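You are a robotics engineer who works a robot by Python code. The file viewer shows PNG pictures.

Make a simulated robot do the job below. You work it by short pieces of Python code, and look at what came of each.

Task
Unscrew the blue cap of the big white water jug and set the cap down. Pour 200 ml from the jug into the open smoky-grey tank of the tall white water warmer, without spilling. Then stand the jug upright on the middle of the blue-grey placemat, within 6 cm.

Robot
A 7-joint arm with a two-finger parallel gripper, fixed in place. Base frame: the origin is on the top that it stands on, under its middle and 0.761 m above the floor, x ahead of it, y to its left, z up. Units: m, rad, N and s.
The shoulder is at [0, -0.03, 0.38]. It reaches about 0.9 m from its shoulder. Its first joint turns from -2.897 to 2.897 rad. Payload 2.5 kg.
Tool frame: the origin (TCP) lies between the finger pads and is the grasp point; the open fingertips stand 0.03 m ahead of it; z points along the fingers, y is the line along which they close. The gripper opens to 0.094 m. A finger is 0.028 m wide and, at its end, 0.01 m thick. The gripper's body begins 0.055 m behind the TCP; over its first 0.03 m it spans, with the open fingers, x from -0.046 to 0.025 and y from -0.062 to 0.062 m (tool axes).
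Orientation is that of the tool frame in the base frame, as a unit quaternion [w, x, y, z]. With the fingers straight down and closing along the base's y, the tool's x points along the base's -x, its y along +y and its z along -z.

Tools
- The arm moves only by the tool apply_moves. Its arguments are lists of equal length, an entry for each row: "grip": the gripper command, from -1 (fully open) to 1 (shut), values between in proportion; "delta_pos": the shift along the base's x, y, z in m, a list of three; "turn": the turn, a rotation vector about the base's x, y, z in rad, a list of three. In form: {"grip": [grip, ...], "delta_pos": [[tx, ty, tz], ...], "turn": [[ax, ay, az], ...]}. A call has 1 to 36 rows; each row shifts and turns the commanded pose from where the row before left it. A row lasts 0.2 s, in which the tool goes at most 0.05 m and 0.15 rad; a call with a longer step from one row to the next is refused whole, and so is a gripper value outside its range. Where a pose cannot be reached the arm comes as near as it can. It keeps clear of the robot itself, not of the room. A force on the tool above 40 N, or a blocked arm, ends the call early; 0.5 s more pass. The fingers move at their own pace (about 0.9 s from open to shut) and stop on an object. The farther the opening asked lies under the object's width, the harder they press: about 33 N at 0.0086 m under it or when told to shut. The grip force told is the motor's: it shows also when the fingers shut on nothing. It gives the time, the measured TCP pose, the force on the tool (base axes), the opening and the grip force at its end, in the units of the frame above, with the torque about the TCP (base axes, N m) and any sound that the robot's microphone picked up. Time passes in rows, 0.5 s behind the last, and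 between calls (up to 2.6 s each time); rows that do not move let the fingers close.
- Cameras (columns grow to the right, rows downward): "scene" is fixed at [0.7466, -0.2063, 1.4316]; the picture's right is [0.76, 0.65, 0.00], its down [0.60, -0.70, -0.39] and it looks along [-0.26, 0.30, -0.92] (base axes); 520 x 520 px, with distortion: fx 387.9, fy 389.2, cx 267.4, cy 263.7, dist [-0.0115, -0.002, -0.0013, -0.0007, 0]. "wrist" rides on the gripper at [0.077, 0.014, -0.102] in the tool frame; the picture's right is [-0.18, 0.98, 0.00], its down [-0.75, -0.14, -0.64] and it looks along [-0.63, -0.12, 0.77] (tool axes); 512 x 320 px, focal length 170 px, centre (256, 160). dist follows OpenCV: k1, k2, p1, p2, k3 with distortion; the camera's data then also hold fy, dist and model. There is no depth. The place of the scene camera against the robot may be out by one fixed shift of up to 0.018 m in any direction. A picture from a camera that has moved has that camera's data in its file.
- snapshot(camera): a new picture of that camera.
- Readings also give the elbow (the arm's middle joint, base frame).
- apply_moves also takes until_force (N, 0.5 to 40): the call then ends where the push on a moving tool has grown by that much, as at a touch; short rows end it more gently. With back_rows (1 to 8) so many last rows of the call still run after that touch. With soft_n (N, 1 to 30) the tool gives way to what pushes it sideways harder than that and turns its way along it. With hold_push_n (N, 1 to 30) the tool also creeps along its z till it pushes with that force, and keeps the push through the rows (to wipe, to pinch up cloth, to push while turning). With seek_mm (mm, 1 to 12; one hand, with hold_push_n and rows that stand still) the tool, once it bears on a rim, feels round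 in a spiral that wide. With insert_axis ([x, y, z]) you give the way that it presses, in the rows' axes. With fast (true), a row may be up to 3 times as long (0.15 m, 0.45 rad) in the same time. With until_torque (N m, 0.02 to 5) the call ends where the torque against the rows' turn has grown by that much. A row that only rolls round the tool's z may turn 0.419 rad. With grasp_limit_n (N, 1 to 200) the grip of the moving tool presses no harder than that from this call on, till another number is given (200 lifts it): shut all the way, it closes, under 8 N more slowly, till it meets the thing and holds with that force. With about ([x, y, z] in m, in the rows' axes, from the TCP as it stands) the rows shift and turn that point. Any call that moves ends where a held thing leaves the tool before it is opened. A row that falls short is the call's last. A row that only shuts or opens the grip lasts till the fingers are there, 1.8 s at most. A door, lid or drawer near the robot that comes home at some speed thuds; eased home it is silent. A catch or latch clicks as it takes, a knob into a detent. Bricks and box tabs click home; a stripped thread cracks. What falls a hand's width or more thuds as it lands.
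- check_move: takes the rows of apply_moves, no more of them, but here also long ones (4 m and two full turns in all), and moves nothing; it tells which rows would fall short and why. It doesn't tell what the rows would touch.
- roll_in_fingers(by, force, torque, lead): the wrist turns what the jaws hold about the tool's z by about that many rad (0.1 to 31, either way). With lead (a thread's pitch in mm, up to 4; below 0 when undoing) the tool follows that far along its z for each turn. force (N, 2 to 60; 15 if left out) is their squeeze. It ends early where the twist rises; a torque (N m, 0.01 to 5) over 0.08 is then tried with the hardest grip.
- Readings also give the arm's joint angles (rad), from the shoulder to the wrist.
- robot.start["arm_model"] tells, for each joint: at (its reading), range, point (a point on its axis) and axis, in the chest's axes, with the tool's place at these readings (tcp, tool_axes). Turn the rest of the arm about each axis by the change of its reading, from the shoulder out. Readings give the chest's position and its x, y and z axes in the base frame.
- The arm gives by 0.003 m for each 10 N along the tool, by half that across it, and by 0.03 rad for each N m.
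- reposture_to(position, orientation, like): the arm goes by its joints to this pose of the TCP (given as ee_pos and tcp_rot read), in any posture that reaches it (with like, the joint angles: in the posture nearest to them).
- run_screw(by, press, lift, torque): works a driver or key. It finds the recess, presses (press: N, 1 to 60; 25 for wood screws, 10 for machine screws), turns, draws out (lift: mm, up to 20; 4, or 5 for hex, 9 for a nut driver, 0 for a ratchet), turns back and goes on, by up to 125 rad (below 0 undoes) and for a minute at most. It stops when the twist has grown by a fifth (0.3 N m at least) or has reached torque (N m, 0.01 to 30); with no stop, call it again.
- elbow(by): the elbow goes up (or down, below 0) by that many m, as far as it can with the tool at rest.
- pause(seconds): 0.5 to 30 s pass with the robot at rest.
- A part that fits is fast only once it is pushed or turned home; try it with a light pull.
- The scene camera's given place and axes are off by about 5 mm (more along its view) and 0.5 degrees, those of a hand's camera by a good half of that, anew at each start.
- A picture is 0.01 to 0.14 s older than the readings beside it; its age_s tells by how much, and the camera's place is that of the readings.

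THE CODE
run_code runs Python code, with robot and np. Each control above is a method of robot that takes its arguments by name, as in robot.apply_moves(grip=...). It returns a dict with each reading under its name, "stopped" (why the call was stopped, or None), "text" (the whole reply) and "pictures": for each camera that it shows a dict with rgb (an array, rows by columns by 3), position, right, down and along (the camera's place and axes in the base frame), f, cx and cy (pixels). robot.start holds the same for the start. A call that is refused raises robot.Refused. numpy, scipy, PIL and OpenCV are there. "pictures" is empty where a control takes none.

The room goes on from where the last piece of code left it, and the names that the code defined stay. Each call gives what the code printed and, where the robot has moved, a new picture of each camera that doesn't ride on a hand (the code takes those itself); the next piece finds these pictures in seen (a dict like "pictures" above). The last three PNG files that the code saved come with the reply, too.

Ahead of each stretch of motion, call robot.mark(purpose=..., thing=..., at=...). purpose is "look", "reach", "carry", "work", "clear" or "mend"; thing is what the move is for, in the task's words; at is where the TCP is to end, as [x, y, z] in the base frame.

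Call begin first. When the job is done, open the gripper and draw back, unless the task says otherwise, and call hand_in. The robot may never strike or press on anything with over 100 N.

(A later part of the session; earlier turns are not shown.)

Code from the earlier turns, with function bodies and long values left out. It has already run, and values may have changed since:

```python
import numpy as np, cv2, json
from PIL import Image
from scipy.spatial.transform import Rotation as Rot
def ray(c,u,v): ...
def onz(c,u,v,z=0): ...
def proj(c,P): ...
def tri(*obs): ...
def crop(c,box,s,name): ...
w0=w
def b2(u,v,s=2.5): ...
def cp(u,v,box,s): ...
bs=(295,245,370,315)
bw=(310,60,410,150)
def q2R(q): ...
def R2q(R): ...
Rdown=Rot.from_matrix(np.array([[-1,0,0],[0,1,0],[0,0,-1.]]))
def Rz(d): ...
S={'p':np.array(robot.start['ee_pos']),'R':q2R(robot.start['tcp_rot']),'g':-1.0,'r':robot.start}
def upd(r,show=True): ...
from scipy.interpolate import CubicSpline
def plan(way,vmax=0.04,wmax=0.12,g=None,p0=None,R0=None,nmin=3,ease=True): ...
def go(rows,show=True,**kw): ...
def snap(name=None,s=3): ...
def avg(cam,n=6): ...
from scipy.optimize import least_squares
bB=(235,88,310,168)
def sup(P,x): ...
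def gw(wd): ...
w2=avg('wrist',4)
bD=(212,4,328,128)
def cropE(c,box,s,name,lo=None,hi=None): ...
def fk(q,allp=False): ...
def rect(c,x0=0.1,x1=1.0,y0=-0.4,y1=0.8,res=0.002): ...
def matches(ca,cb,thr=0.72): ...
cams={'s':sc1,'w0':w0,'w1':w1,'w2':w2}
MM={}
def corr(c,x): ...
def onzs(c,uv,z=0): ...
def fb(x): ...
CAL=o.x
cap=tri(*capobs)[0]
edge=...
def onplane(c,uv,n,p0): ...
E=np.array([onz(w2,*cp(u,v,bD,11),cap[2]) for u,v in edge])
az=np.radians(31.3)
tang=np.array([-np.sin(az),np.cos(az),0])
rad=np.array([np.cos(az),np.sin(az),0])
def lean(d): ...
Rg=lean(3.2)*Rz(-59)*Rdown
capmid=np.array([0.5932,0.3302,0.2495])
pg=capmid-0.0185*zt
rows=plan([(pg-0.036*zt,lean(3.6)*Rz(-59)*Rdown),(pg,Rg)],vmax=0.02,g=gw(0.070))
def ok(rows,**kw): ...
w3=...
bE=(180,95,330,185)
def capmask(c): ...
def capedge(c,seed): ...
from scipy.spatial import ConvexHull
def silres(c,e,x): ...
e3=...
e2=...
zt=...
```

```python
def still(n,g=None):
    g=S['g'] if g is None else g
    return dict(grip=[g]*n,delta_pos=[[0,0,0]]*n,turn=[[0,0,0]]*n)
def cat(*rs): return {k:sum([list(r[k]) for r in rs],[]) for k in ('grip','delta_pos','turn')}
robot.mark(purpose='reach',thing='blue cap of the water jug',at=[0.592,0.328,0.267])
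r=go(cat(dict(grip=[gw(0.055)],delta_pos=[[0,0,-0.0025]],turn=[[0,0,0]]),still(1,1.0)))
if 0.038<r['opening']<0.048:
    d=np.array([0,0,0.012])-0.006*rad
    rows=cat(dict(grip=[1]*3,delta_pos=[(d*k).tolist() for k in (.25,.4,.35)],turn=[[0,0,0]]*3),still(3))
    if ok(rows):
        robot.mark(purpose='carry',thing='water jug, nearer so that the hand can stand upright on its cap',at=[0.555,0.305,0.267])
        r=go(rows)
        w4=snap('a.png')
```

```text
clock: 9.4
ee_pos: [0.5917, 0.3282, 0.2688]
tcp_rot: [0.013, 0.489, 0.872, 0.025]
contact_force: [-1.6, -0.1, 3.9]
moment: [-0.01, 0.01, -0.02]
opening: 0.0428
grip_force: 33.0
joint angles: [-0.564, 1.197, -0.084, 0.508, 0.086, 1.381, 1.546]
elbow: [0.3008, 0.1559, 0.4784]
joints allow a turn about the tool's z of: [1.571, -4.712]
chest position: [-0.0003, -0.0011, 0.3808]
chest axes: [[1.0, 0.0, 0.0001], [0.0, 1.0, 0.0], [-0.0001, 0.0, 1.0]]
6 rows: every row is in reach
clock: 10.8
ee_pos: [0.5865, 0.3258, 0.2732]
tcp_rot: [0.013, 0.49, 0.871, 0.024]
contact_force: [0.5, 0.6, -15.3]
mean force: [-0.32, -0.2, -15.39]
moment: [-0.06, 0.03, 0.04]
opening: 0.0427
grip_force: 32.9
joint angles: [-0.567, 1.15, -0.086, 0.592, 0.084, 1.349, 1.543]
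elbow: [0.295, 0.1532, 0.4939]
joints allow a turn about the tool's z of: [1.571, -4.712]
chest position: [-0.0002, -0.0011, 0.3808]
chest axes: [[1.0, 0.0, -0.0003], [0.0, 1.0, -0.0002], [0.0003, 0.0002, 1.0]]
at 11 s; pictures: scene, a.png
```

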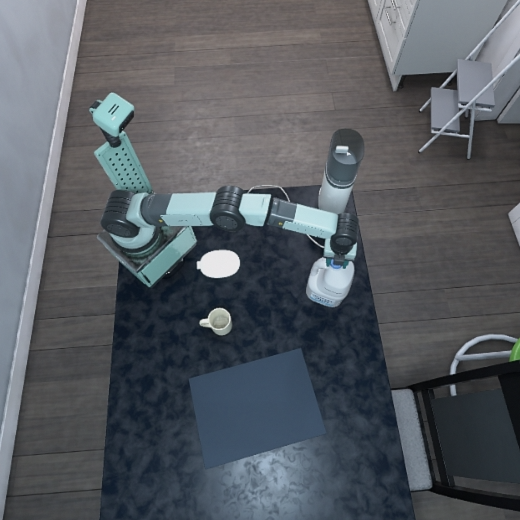

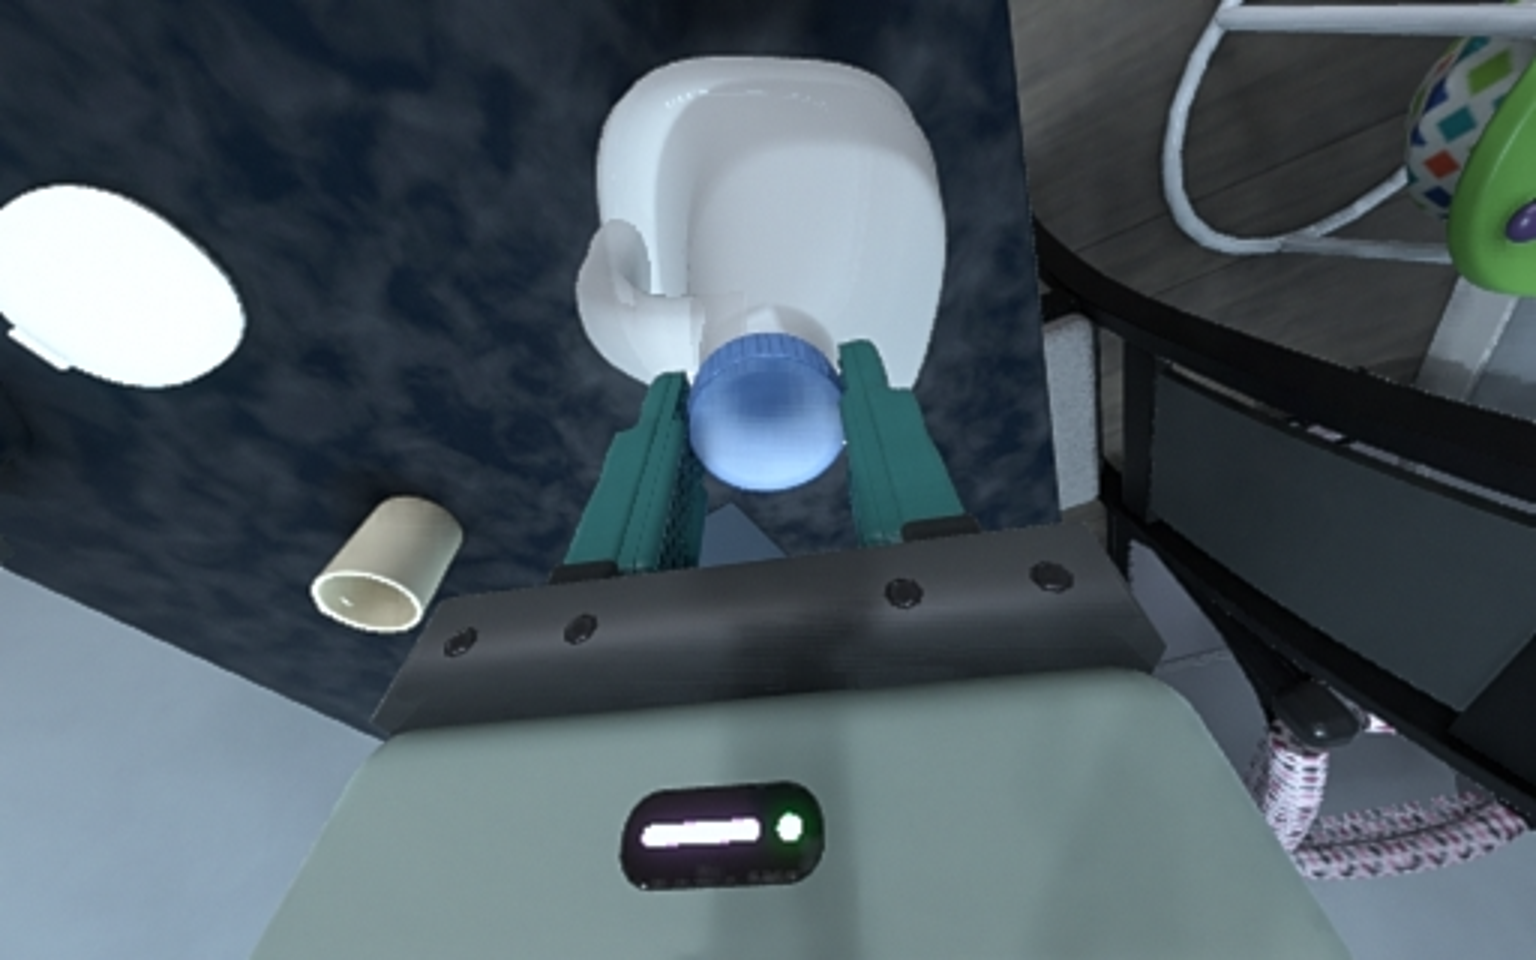

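```python
pc=np.array([0.592,0.3279,0.2671])+d
Rn=S['R']
rows=plan([([0.570,0.311,0.287],lean(1.5)*Rz(-30)*Rdown),([0.548,0.293,0.284],Rz(20)*Rdown),([0.546,0.291,0.274],Rz(26)*Rdown)],vmax=0.012,wmax=0.13,p0=pc,R0=Rn)
rows=cat(rows,dict(grip=[1]*3,delta_pos=[[0,0,-0.003],[0,0,-0.003],[0,0,-0.002]],turn=[[0,0,0]]*3))
if ok(rows):
    robot.mark(purpose='carry',thing='water jug, nearer so that the hand can stand upright on its cap',at=[0.546,0.291,0.267])
    r=go(rows)
    w5=snap('a.png')
```

```text
18 rows: every row is in reach
clock: 13.6
ee_pos: [0.5579, 0.2994, 0.2876]
tcp_rot: [0.007, -0.015, 1.0, 0.007]
contact_force: [-0.1, -0.2, 0.9]
moment: [0.02, -0.02, 0.03]
opening: 0.0001
grip_force: 25.9
joint angles: [-0.496, 0.972, 0.091, 0.908, -0.075, 1.244, 0.539]
elbow: [0.283, 0.125, 0.5564]
joints allow a turn about the tool's z of: [2.793, -3.84]
chest position: [-0.0003, -0.0011, 0.3808]
chest axes: [[1.0, 0.0, 0.0], [0.0, 1.0, 0.0], [0.0, 0.0, 1.0]]
stopped in row 12: the held thing left the tool; the commanded pose is now the measured one
at 14 s; pictures: scene, a.png
```

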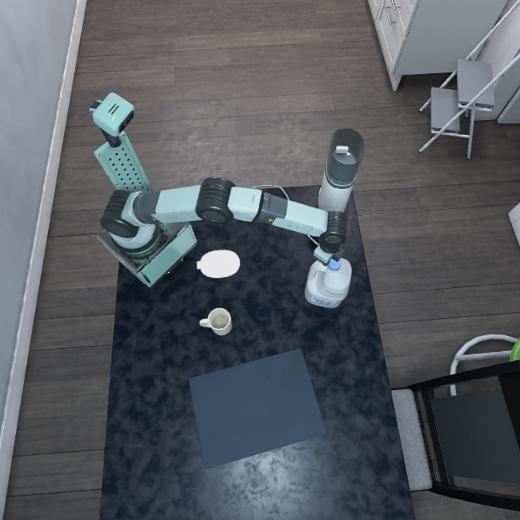

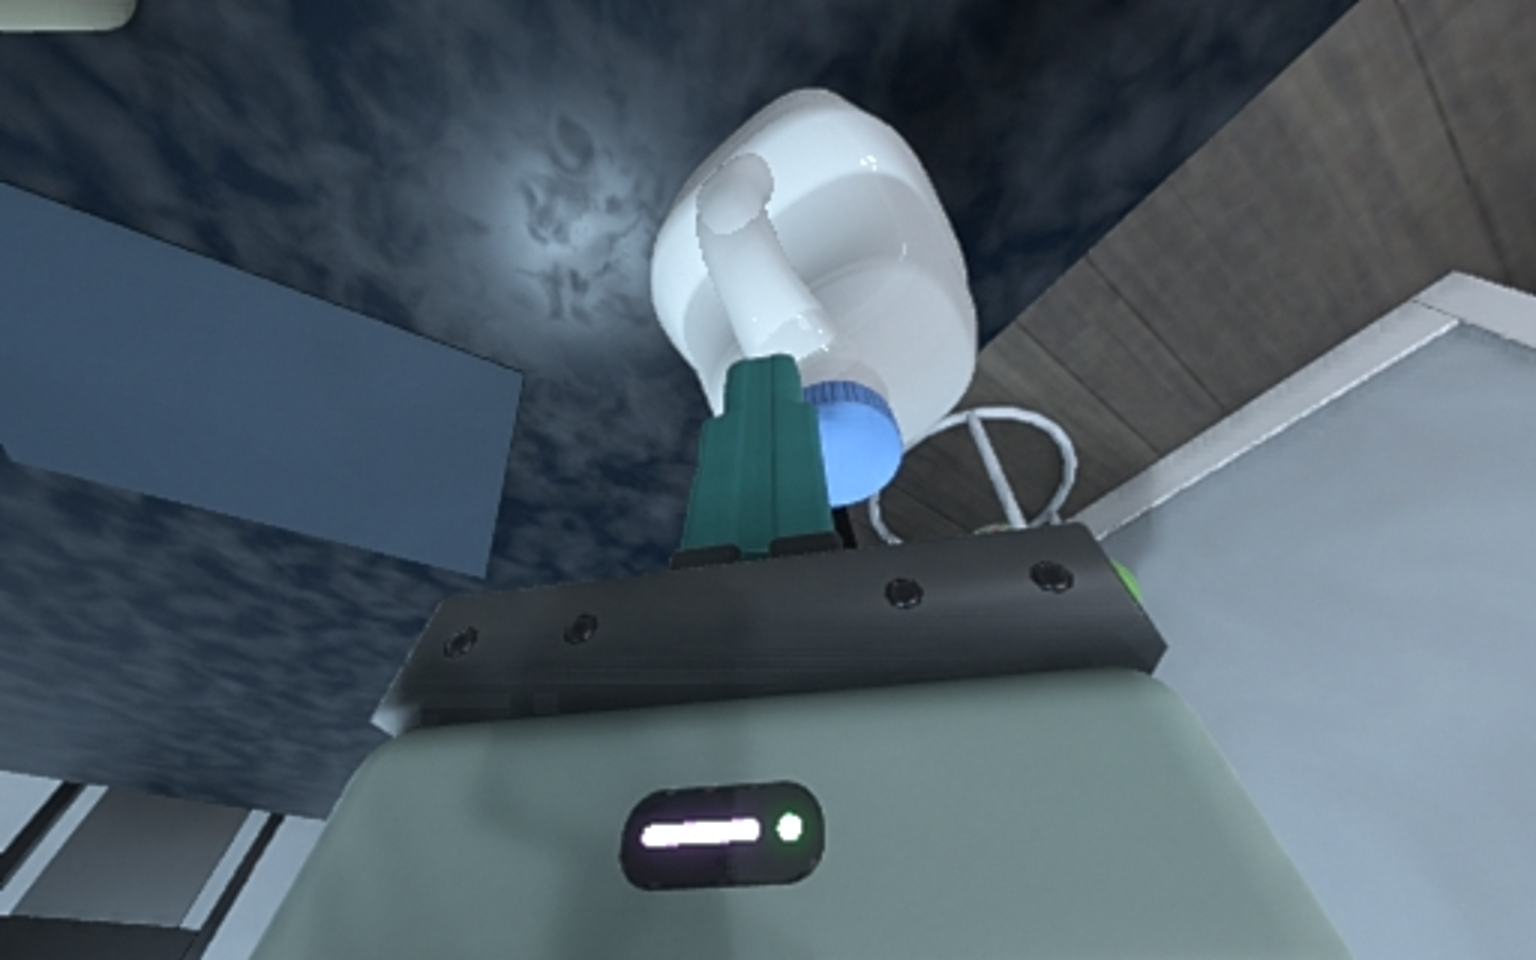

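```python
w5=avg('wrist',4);sc5=avg('scene',4)
crop(w4,bE,9,'a.png')
bF=(210,20,335,180);cropE(w5,bF,9,'b.png',90,240)
cropE(sc5,bs,16,'c.png',90,240)
# image shift between w3 and w4 on cap / body
def shift(a,b,box):
    A=a['rgb'].astype(np.float32).mean(2);B=b['rgb'].astype(np.float32).mean(2)
    T=A[box[1]:box[3],box[0]:box[2]];M=cv2.matchTemplate(B[box[1]-6:box[3]+6,box[0]-6:box[2]+6],T,cv2.TM_CCOEFF_NORMED)
    _,mx,_,(i,j)=cv2.minMaxLoc(M)
    return i-6+.5*(M[j,i-1]-M[j,i+1])/(M[j,i-1]-2*M[j,i]+M[j,i+1]),j-6+.5*(M[j-1,i]-M[j+1,i])/(M[j-1,i]-2*M[j,i]+M[j+1,i]),mx
print('cap',shift(w3,w4,(238,105,275,168)),'body',shift(w3,w4,(195,12,315,70)),'handle',shift(w3,w4,(188,68,235,110)))
```

```text
cap (np.float32(-0.1614526), np.float32(1.1103047), 0.9837700724601746) body (np.float32(0.5005967), np.float32(-0.35302395), 0.9931166768074036) handle (np.float32(0.2118963), np.float32(0.12218753), 0.9914093017578125)
at 14 s; pictures: a.png, b.png, c.png
```

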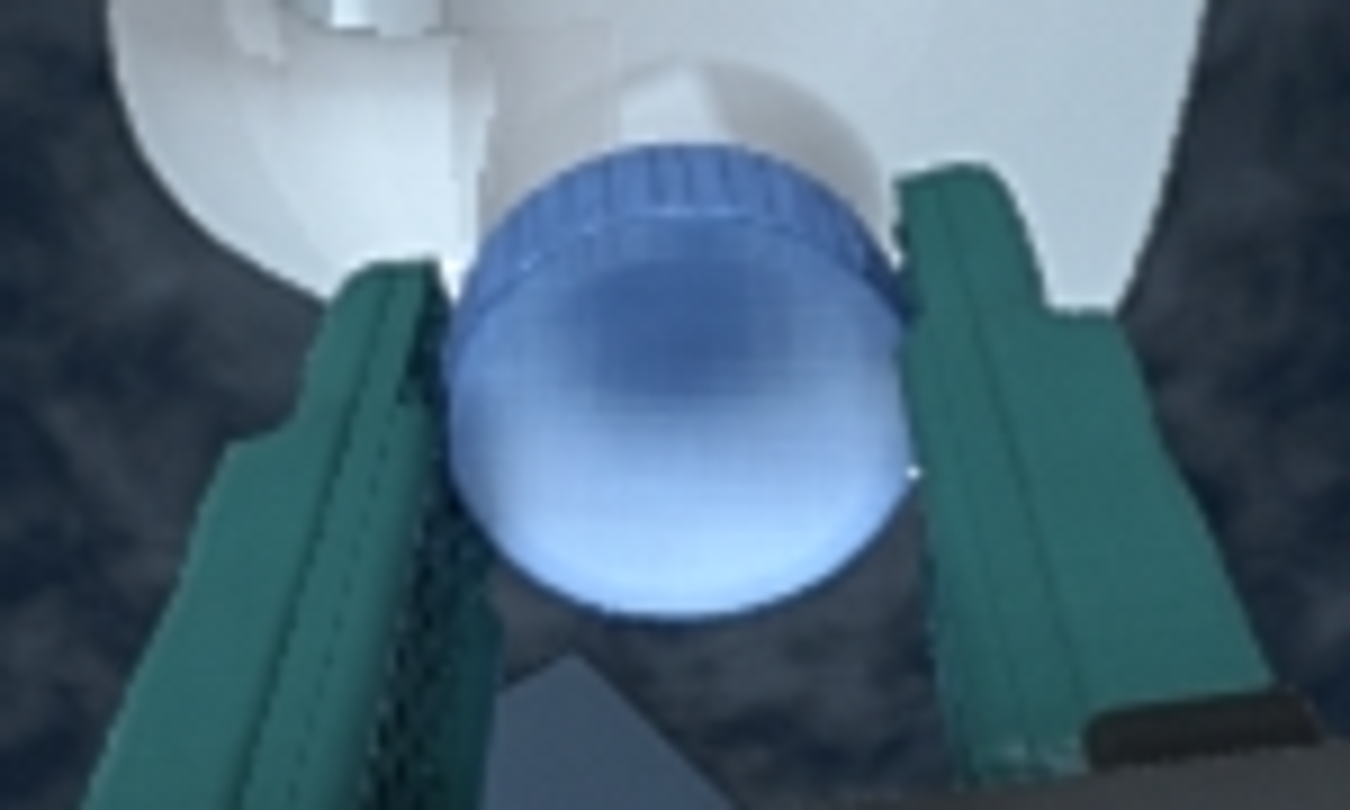

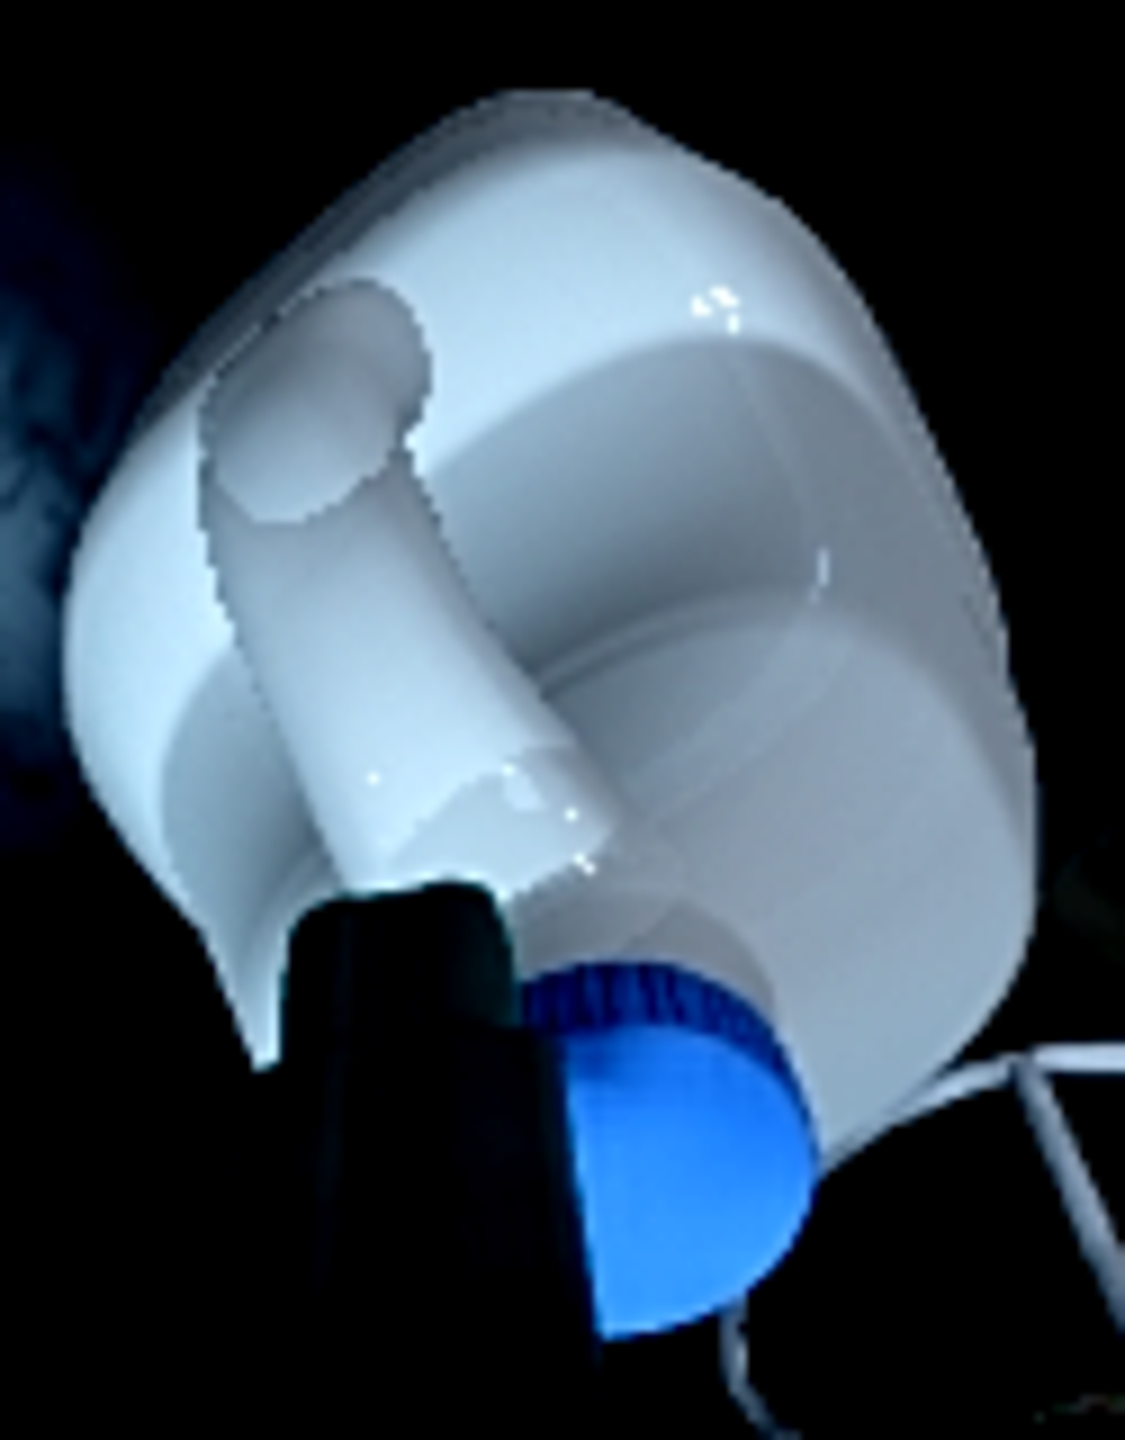

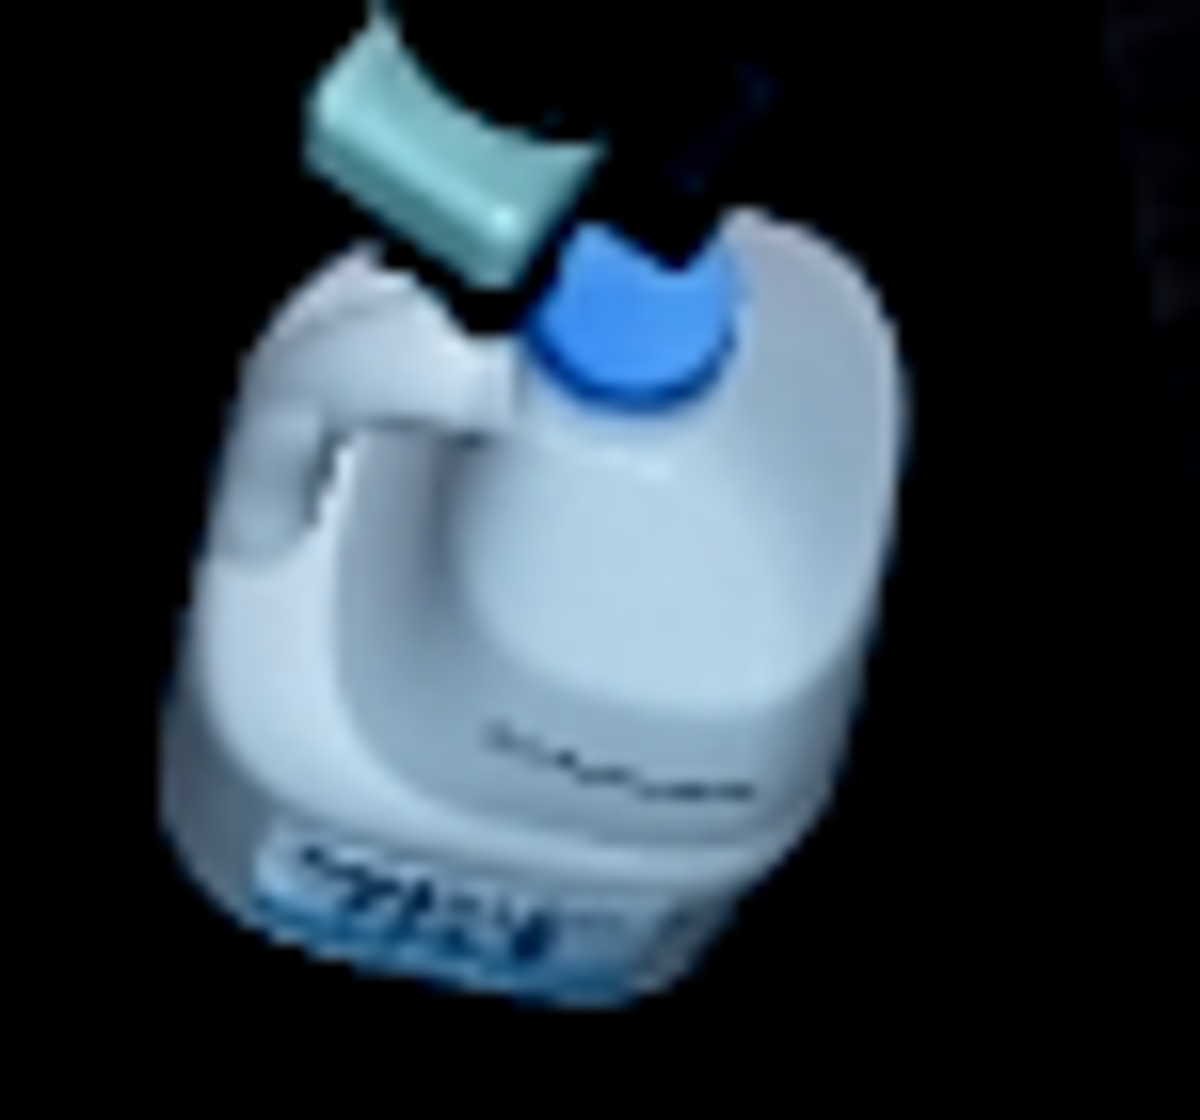

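```python
Rw3=q2R([0.014,0.49,0.871,0.027]);pw3=np.array([0.592,0.3279,0.2696])
cams['w3']=w3;cams['w5']=w5
for a,b in [('s','w3'),('s','w5'),('w1','w5'),('w0','w5'),('w2','w5')]:
    MM[a,b]=matches(cams[a],cams[b]);print(a,b,len(MM[a,b]))
Rm3=np.array([w3['right'],w3['down'],w3['along']]).T
# exact tool pose of w3 from the camera's nominal mount
Rm0=np.array([w0['right'],w0['down'],w0['along']]).T;R00=q2R(robot.start['tcp_rot']).as_matrix()
MOUNT_R=R00.T@Rm0;MOUNT_T=R00.T@(w0['position']-np.array(robot.start['ee_pos']));print(MOUNT_T)
Rt3=Rm3@np.linalg.inv(MOUNT_R);pt3=w3['position']-Rt3@MOUNT_T
tipsuv=np.array([cp(*uv,bE,9) for uv in [(225,290),(1125,148)]])
def fb2(x):
    c3=corr(w3,x);P=pt3+np.array([[0.014,-0.04205,0.03],[0.014,0.04205,0.03]])@Rt3.T
    return np.r_[fb(x),np.repeat((proj(c3,P)-tipsuv).ravel()/1.0,8)]
o=least_squares(fb2,CAL,loss='soft_l1',f_scale=0.7,x_scale=0.005);CAL=o.x;print(CAL,np.median(np.abs(o.fun)),o.fun[-32::8])
C={k:corr(c,CAL) for k,c in cams.items()};C['s5']=corr(sc5,CAL)
o=least_squares(lambda x:np.r_[silres(C['w3'],e3,x),silres(C['w2'],e2,x)]-0.5,[.593,.33,.257,.022,.015],loss='soft_l1');capx=o.x;print('old cap',capx)
print(tri((C['s'],*cp(607,238,bs,14)),(C['w0'],*cp(797,815,bw,12)),(C['w1'],*cp(555,928,bB,14)),(C['w2'],*cp(655,1062,bD,11))))
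e5=np.array([cp(u,v,bF,9) for u,v in [(530,985),(580,965),(640,961),(700,978),(765,1030),(805,1100),(820,1165),(800,1245),(740,1300),(670,1332),(610,1340)]])
o=least_squares(lambda x:silres(C['w5'],e5,np.r_[x,capx[2:]])-0.5,[.583,.32]);cap5=o.x;print('new cap',cap5,o.fun)
print('scene old',onz(C['s'],*cp(693,272,bs,16),capx[2]),'new',onz(C['s5'],*cp(640,293,bs,16),capx[2]))
a=onz(C['s5'],*cp(270,935,bs,16),.01);b=onz(C['s5'],*cp(530,1000,bs,16),.01);print('side',a,b,np.degrees(np.arctan2(*(b-a)[1::-1])))
a=onz(C['w5'],*cp(180,365,bF,9),.01);b=onz(C['w5'],*cp(440,125,bF,9),.01);print('back',a,b,np.degrees(np.arctan2(*(b-a)[1::-1]))-90)
```

```text
s w3 116
s w5 108
w1 w5 103
w0 w5 125
w2 w5 46
[ 0.0765  0.0131 -0.1023]
[ 0.0017  0.0009 -0.0033  0.0028  0.0024 -0.0046  0.007  -0.0012  0.0052
  0.0081 -0.0092 -0.0001] 0.45712300323605404 [ 0.3939 -3.1068 -4.234  -3.5786]
old cap [0.5934 0.3315 0.2612 0.022  0.0134]
(array([0.5928, 0.3314, 0.2561]), [0.0013242076074561945, 0.0008877216127307229, 0.0013895420120037458, 0.001291222503319118])
new cap [0.5849 0.3196] [-0.2916  0.1702  0.2151 -0.193  -0.6022  0.3081  0.0303  0.301  -0.1457
 -0.1437 -0.297 ]
scene old [0.5931 0.3275 0.2612] new [0.5876 0.3166 0.2612]
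side [0.5838 0.2387 0.01  ] [0.641 0.266 0.01 ] 25.52162831990389
back [0.5384 0.2553 0.01  ] [0.5052 0.3178 0.01  ] 27.94302395755963
at 14 s; pictures: none, as the robot has not moved
```

```python
CAL2=CAL*0.5
CAL2[6:]=CAL[6:]
C={k:corr(c,CAL) for k,c in cams.items()};C['s5']=corr(sc5,CAL)
BX={'w1':(bB,14),'w0':(bw,12),'w2':(bD,11),'w5':(bF,9),'s':(bs,16)}
POSE={k:(np.array([0.5930,0.3314,0]),21.) for k in ('w0','w1','w2','s','w3')};POSE['w5']=(np.array([0.5847,0.3195,0]),27.5)
def UV(k,pts): return np.array([cp(u,v,*BX[k]) for u,v in pts])
def toJ(k,P): O,h=POSE[k];return (P-O)@Rz(h).as_matrix()
def frJ(k,P): O,h=POSE[k];return P@Rz(h).as_matrix().T+O
Lc={'w1':[(225,610),(255,510),(320,435),(400,408),(480,418),(540,435),(690,487),(760,530),(795,590)],
'w0':[(350,720),(355,660),(400,590),(460,545),(520,512),(660,455),(730,440),(790,455)],
'w2':[(305,700),(312,560),(330,430),(370,310),(450,215),(540,155),(640,140),(780,150),(900,175)],
'w5':[(430,480),(520,410),(620,355),(720,337),(810,360),(880,420),(230,655),(180,710),(160,790),(175,870)],
's':[(420,410),(385,500),(370,600),(385,690),(440,760),(540,815),(650,843),(740,845),(800,820)]}
Uc={'w1':[(255,760),(275,680),(330,620),(420,597),(520,600)],
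'w0':[(470,810),(475,740),(520,690),(600,640),(740,575),(800,575)],
'w2':[(415,720),(440,600),(490,490),(580,385),(700,330),(850,320),(1000,345),(1110,420),(1160,520)],
'w5':[(545,700),(620,645),(700,605),(790,590),(880,615),(960,700),(1010,800)],
's':[(500,470),(497,540),(530,615),(600,670),(700,710),(780,712),(850,665)]}
Oc={'w1':[(280,350),(350,280),(440,252),(520,265),(690,315),(770,365)],'w0':[(300,580),(340,500),(420,435),(600,350),(690,335)],'w5':[(80,560),(130,470),(400,225),(500,165),(600,145)],'s':[(240,620),(265,700),(330,770),(450,830),(600,880),(720,895)]}
def fitring(D,x0):
    def f(x):
        r=[]
        for k,p in D.items():
            P=toJ(k,onzs(C[k],UV(k,p),x[0]));r.append(sup(P,[x[1],0,0,x[2],x[3],0,x[4]]))
        return np.r_[np.concatenate(r)/0.001,(x[4]-3.5)/1.0]
    o=least_squares(f,x0,loss='soft_l1');print('z,xc,a,b,n',o.x,'back',o.x[1]-o.x[2],'front',o.x[1]+o.x[2],'res',np.abs(o.fun).mean());return o.x
rO=fitring(Oc,[.1,0,.07,.07,3.5]);rL=fitring(Lc,[.115,.01,.058,.065,3.5]);rU=fitring(Uc,[.17,.018,.05,.055,3.5])
Hs={'w5':[(200,420),(200,500),(220,600),(265,700),(310,810),(345,885),(412,460),(450,560),(490,630),(560,720)],
'w2':[(135,590),(95,670),(82,750),(90,835),(150,920),(240,975),(330,1025),(415,1060),(272,620),(275,700),(310,730),(380,740)],
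'w1':[(550,410),(545,520),(525,640),(685,430),(680,560),(660,680),(520,350),(672,360)],
'w0':[(460,450),(530,510),(590,590),(625,660),(610,425),(680,505),(735,600)],
's':[(272,480),(295,400),(330,320),(380,280),(450,255),(385,450),(400,395),(450,385)]}
def tube(x,nt=40):
    ctrl=np.array([[x[0],0.100],[x[1],0.135],[x[2],0.170],[x[3],x[4]],[-0.02,x[5]]])
    t=np.r_[0,np.cumsum(np.linalg.norm(np.diff(ctrl,axis=0),axis=1))];cs=CubicSpline(t,ctrl,bc_type='natural');s=np.linspace(0,t[-1],nt)
    c=cs(s);T=cs(s,1);T/=np.linalg.norm(T,axis=1)[:,None];N=np.c_[-T[:,1],T[:,0]];ph=np.linspace(0,2*np.pi,24,endpoint=False)
    b=x[7]+(x[8]-x[7])*(s/t[-1])**2
    return np.stack([c[:,0,None]+x[6]*N[:,0,None]*np.cos(ph),b[:,None]*np.sin(ph),c[:,1,None]+x[6]*N[:,1,None]*np.cos(ph)],-1),c
def fh(x):
    T,_=tube(x,16);r=[]
    for k,p in Hs.items():
        uv=proj(C[k],frJ(k,T.reshape(-1,3))).reshape(T.shape[0],-1,2);e=UV(k,p)
        dd=[]
        for i in range(len(uv)-1):
            H=ConvexHull(uv[i:i+2].reshape(-1,2)).equations;dd.append((e@H[:,:2].T+H[:,2]).max(1))
        r.append(np.min(dd,0))
    return np.r_[np.concatenate(r),(x-h0)/0.01]
h0=np.array([-.06,-.061,-.058,-.045,.203,.218,.009,.013,.016])
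o=least_squares(fh,h0,loss='soft_l1',x_scale=0.003,diff_step=1e-3);HX=o.x;print(HX,np.abs(o.fun).mean());print(tube(HX,12)[1])
```

```text
z,xc,a,b,n [0.0975 0.0052 0.0789 0.0761 2.9869] back -0.07369399386821968 front 0.08414833144956319 res 1.0589741314472574
z,xc,a,b,n [0.1222 0.0145 0.0591 0.0728 2.9627] back -0.04455875712503027 front 0.07355450808906877 res 1.1865377729309459
z,xc,a,b,n [0.1749 0.0222 0.0481 0.0593 2.5847] back -0.02588195853190256 front 0.07030954961757542 res 1.6305886083826249
[-0.0578 -0.0678 -0.0613 -0.0419  0.2003  0.2185  0.0078  0.015   0.0167] 0.4749581902364473
[[-0.0578  0.1   ]
 [-0.0623  0.1118]
 [-0.066   0.1237]
 [-0.0678  0.1358]
 [-0.0673  0.1481]
 [-0.0647  0.1604]
 [-0.0604  0.1723]
 [-0.0546  0.1834]
 [-0.0476  0.1937]
 [-0.0393  0.2028]
 [-0.0299  0.2109]
 [-0.02    0.2185]]
at 14 s; pictures: none, as the robot has not moved
```

```python
capxy=np.array([0.5836,0.3168])
rows=plan([([0.562,0.302,0.299],Rz(-12)*Rdown),([0.5825,0.316,0.299],Rz(-55)*Rdown),([*capxy,0.2655],Rz(-80)*Rdown)],vmax=0.012,wmax=0.145)
n=len(rows['grip']);rows['grip']=[1.0]+[gw(0.066)]*(n-1)
if ok(rows):
    robot.mark(purpose='mend',thing='blue cap of the water jug, gripped anew after it slid out',at=[*capxy,0.2655])
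    r=go(rows)
    w6=avg('wrist',3);crop(w6,bE,9,'a.png')
```

```text
13 rows: every row is in reach
clock: 16.6
ee_pos: [0.583, 0.3183, 0.2658]
tcp_rot: [0.001, 0.645, 0.764, 0.0]
contact_force: [-0.3, 0.1, -0.5]
moment: [0.0, 0.01, 0.03]
opening: 0.0664
grip_force: 0.1
joint angles: [-0.571, 1.182, -0.129, 0.546, 0.12, 1.417, 1.904]
elbow: [0.2988, 0.1559, 0.4858]
joints allow a turn about the tool's z of: [1.222, -5.061]
chest position: [-0.0003, -0.0011, 0.3808]
chest axes: [[1.0, 0.0, 0.0], [0.0, 1.0, 0.0], [0.0, 0.0, 1.0]]
at 17 s; pictures: scene, a.png
```

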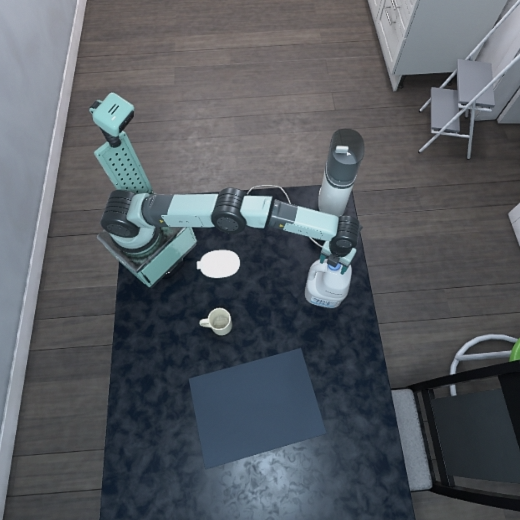

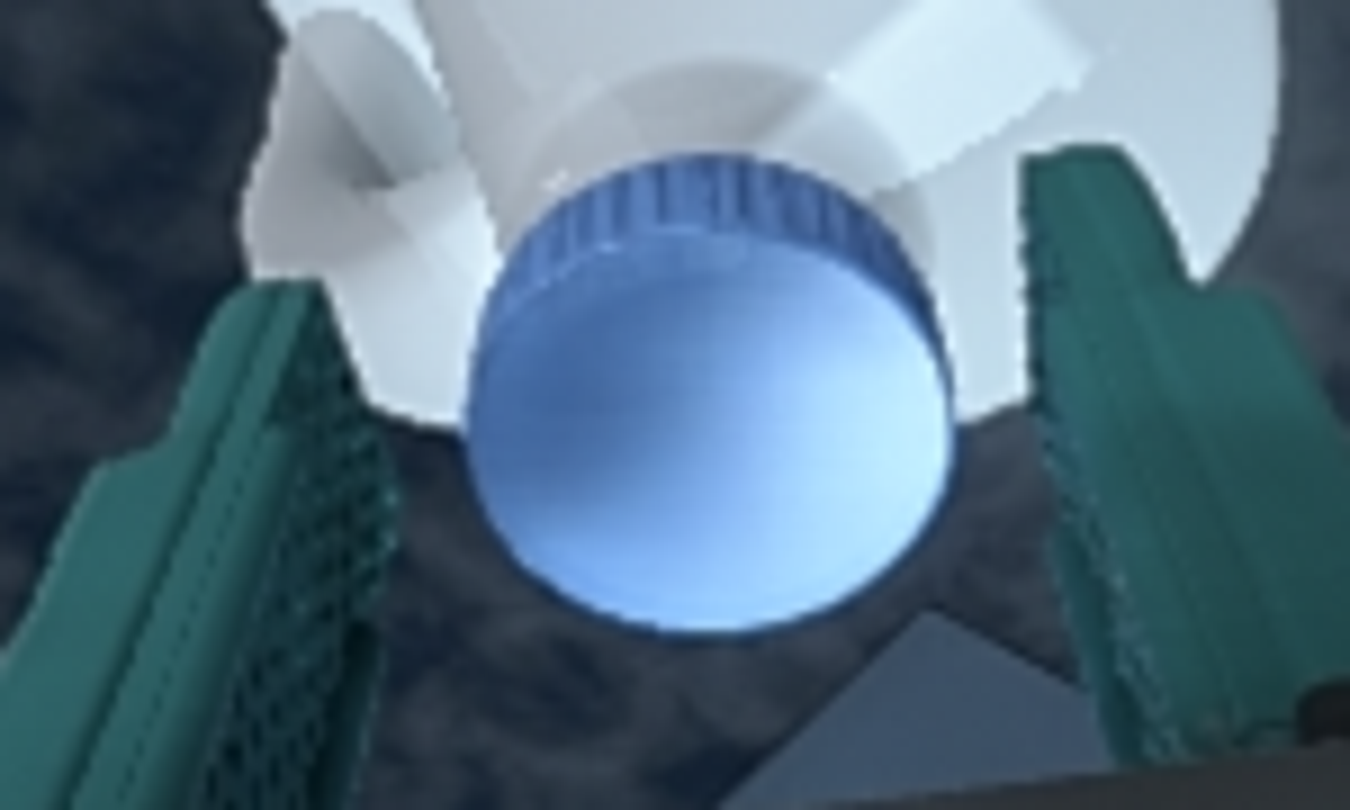

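```python
robot.mark(purpose='reach',thing='blue cap of the water jug',at=[0.585,0.318,0.2655])
r=go(cat(dict(grip=[gw(0.053)],delta_pos=[[0.002,0.0004,0]],turn=[[0,0,0]]),still(1,1.0)))
w7=snap()
if 0.038<r['opening']<0.048:
    rows=dict(grip=[1]*4,delta_pos=[[0,0,0.0012],[0,0,0.0010],[0,0,0],[0,0,0]],turn=[[0,0,a] for a in (0.02,0.08,0.13,0.12)])
    if ok(rows):
        robot.mark(purpose='work',thing='blue cap of the water jug',at=[0.585,0.318,0.267])
        r=go(rows)
        w8=snap()
        Image.fromarray(np.vstack([w7['rgb'][:200,130:380],w8['rgb'][:200,130:380]])).resize((1000,1600),Image.BICUBIC).save('a.png')
```

```text
clock: 17.8
ee_pos: [0.5855, 0.3173, 0.2663]
tcp_rot: [0.001, 0.644, 0.765, 0.0]
contact_force: [-3.3, 0.5, 0.2]
moment: [0.01, -0.02, 0.02]
opening: 0.0428
grip_force: 33.0
joint angles: [-0.567, 1.203, -0.129, 0.503, 0.12, 1.44, 1.902]
elbow: [0.3001, 0.1566, 0.4771]
joints allow a turn about the tool's z of: [1.222, -5.061]
chest position: [-0.0003, -0.0011, 0.3808]
chest axes: [[1.0, 0.0, 0.0], [0.0, 1.0, 0.0], [0.0, 0.0, 1.0]]
4 rows: every row is in reach
clock: 19.2
ee_pos: [0.5856, 0.3174, 0.2662]
tcp_rot: [0.002, 0.504, 0.864, 0.003]
contact_force: [2.4, 1.8, -3.3]
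moment: [0.06, -0.08, 0.0]
opening: 0.0428
grip_force: 33.5
joint angles: [-0.557, 1.192, -0.087, 0.524, 0.082, 1.422, 1.569]
elbow: [0.3029, 0.1561, 0.4796]
joints allow a turn about the tool's z of: [1.571, -4.712]
chest position: [-0.0003, -0.0011, 0.3808]
chest axes: [[1.0, 0.0, -0.0001], [0.0, 1.0, 0.0], [0.0001, 0.0, 1.0]]
at 19 s; pictures: scene, a.png
```

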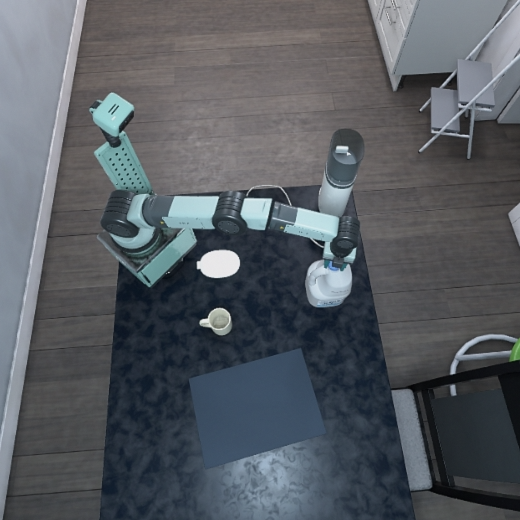

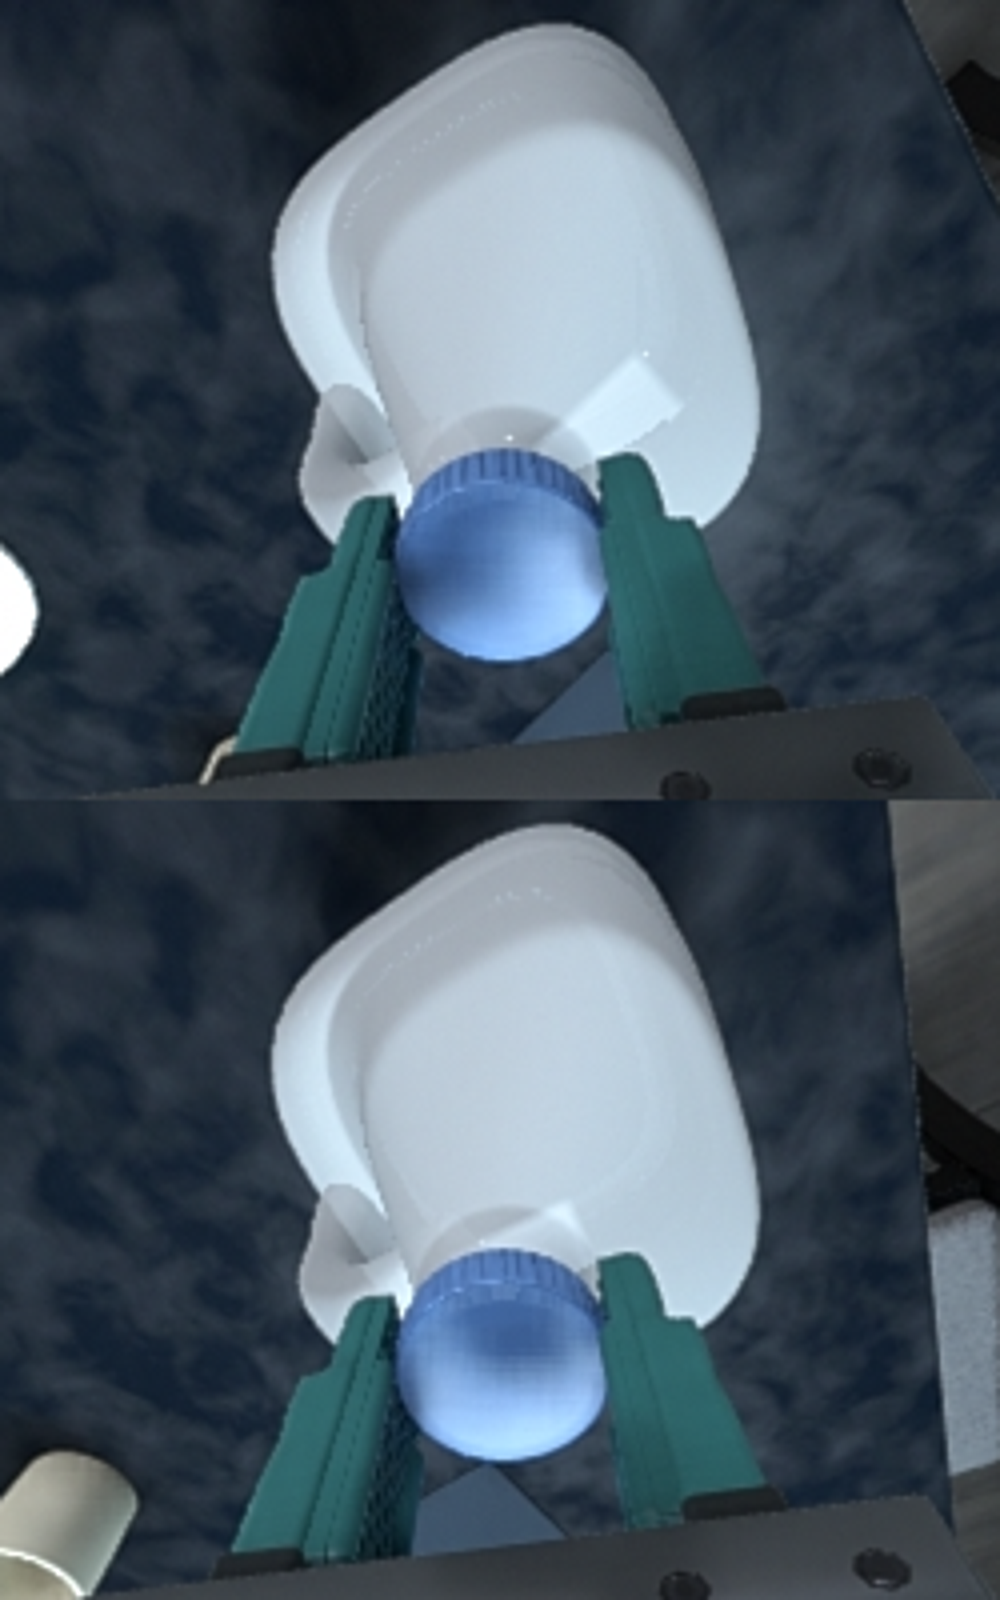

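```python
rows=dict(grip=[1]*6,delta_pos=[[0,0,0]]*6,turn=[[0,0,a] for a in (0.08,0.14,0.14,0.14,0.14,0.08)])
if ok(rows):
    r=go(rows)
    w9=snap()
    rows=dict(grip=[1]*7,delta_pos=[[0,0,-0.003],[0,0,-0.003],[0,0,-0.001]]+[[0,0,0]]*4,turn=[[0,0,a] for a in (0,0,0,0.03,0.06,0.08,0.08)])
    r=go(rows,hold_push_n=16)
    w10=snap()
    Image.fromarray(np.vstack([w9['rgb'][:200,130:380],w10['rgb'][:200,130:380]])).resize((1000,1600),Image.BICUBIC).save('a.png')
```

```text
6 rows: every row is in reach
clock: 20.7
ee_pos: [0.5855, 0.3172, 0.2662]
tcp_rot: [0.001, 0.167, 0.986, 0.003]
contact_force: [2.0, 0.7, -5.9]
moment: [0.28, -0.08, -0.14]
opening: 0.0428
grip_force: 32.6
joint angles: [-0.534, 1.19, 0.003, 0.522, -0.002, 1.422, 0.869]
elbow: [0.3051, 0.1514, 0.4807]
joints allow a turn about the tool's z of: [2.269, -4.014]
chest position: [-0.0003, -0.0011, 0.3808]
chest axes: [[1.0, 0.0, -0.0001], [0.0, 1.0, -0.0001], [0.0001, 0.0001, 1.0]]
clock: 22.5
ee_pos: [0.5858, 0.3174, 0.2664]
tcp_rot: [0.002, 0.046, 0.999, 0.006]
contact_force: [-4.4, -4.2, 15.1]
moment: [0.36, 0.05, -0.26]
opening: 0.0428
grip_force: 33.0
joint angles: [-0.524, 1.187, 0.038, 0.531, -0.028, 1.414, 0.635]
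elbow: [0.3051, 0.1478, 0.4806]
joints allow a turn about the tool's z of: [2.443, -3.84]
chest position: [-0.0004, -0.0012, 0.3808]
chest axes: [[1.0, 0.0, 0.0003], [0.0, 1.0, 0.0002], [-0.0003, -0.0002, 1.0]]
at 23 s; pictures: scene, a.png
```

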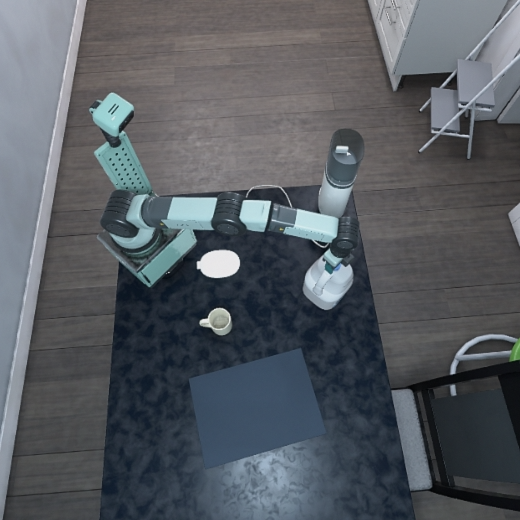

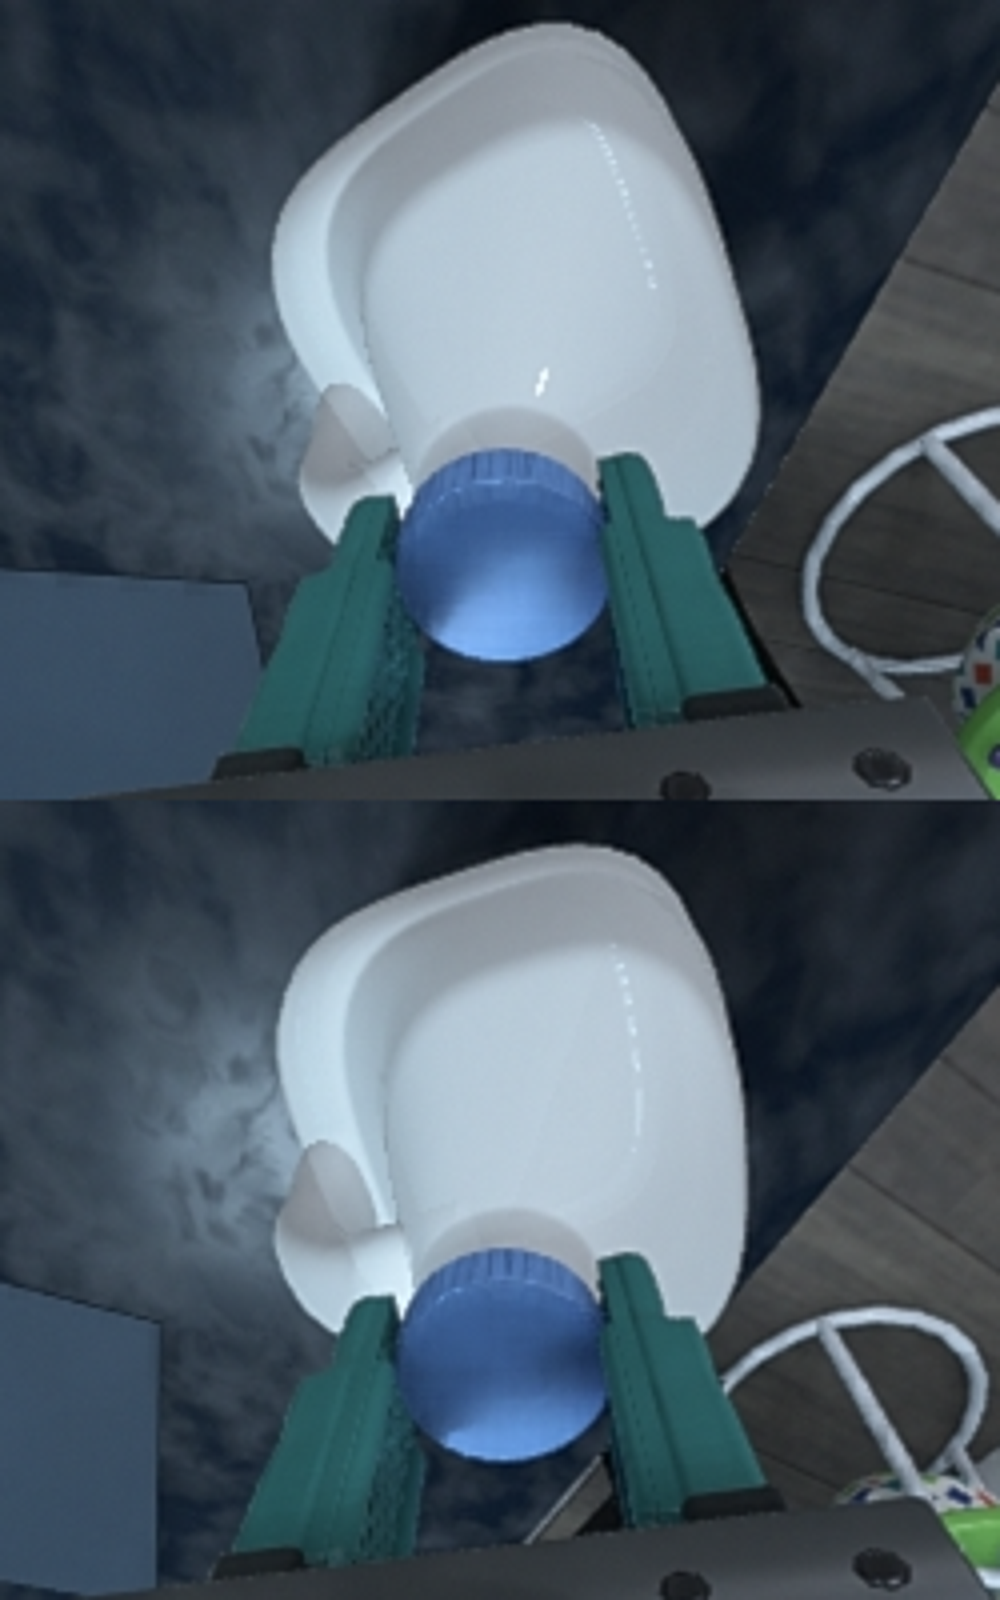

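```python
A=[0.1,0.2]+[0.3]*9+[0.2,0.1]
rows=dict(grip=[1]*len(A),delta_pos=[[0,0,0]]*len(A),turn=[[0,0,a] for a in A])
if ok(rows):
    r=go(rows,hold_push_n=10)
    w11=snap()
    Image.fromarray(np.vstack([w9['rgb'][100:135,225:290],w10['rgb'][100:135,225:290],w11['rgb'][100:135,225:290]])).resize((65*14,105*14),Image.BICUBIC).save('b.png')
    Image.fromarray(w11['rgb']).resize((1536,960),Image.BICUBIC).save('a.png')
```

```text
13 rows: every row is in reach
clock: 25.6
ee_pos: [0.5823, 0.3179, 0.2682]
tcp_rot: [0.006, 0.999, 0.037, 0.001]
contact_force: [-3.4, 0.2, 9.6]
moment: [-0.49, 0.13, -0.06]
opening: 0.0428
grip_force: 33.0
joint angles: [-0.442, 1.218, 0.435, 0.503, -0.419, 1.47, -2.569]
elbow: [0.3161, 0.1365, 0.4742]
joints allow a turn about the tool's z of: [5.76, -0.524]
chest position: [-0.0004, -0.0011, 0.3808]
chest axes: [[1.0, 0.0, 0.0002], [0.0, 1.0, 0.0001], [-0.0002, -0.0001, 1.0]]
at 26 s; pictures: scene, b.png, a.png
```

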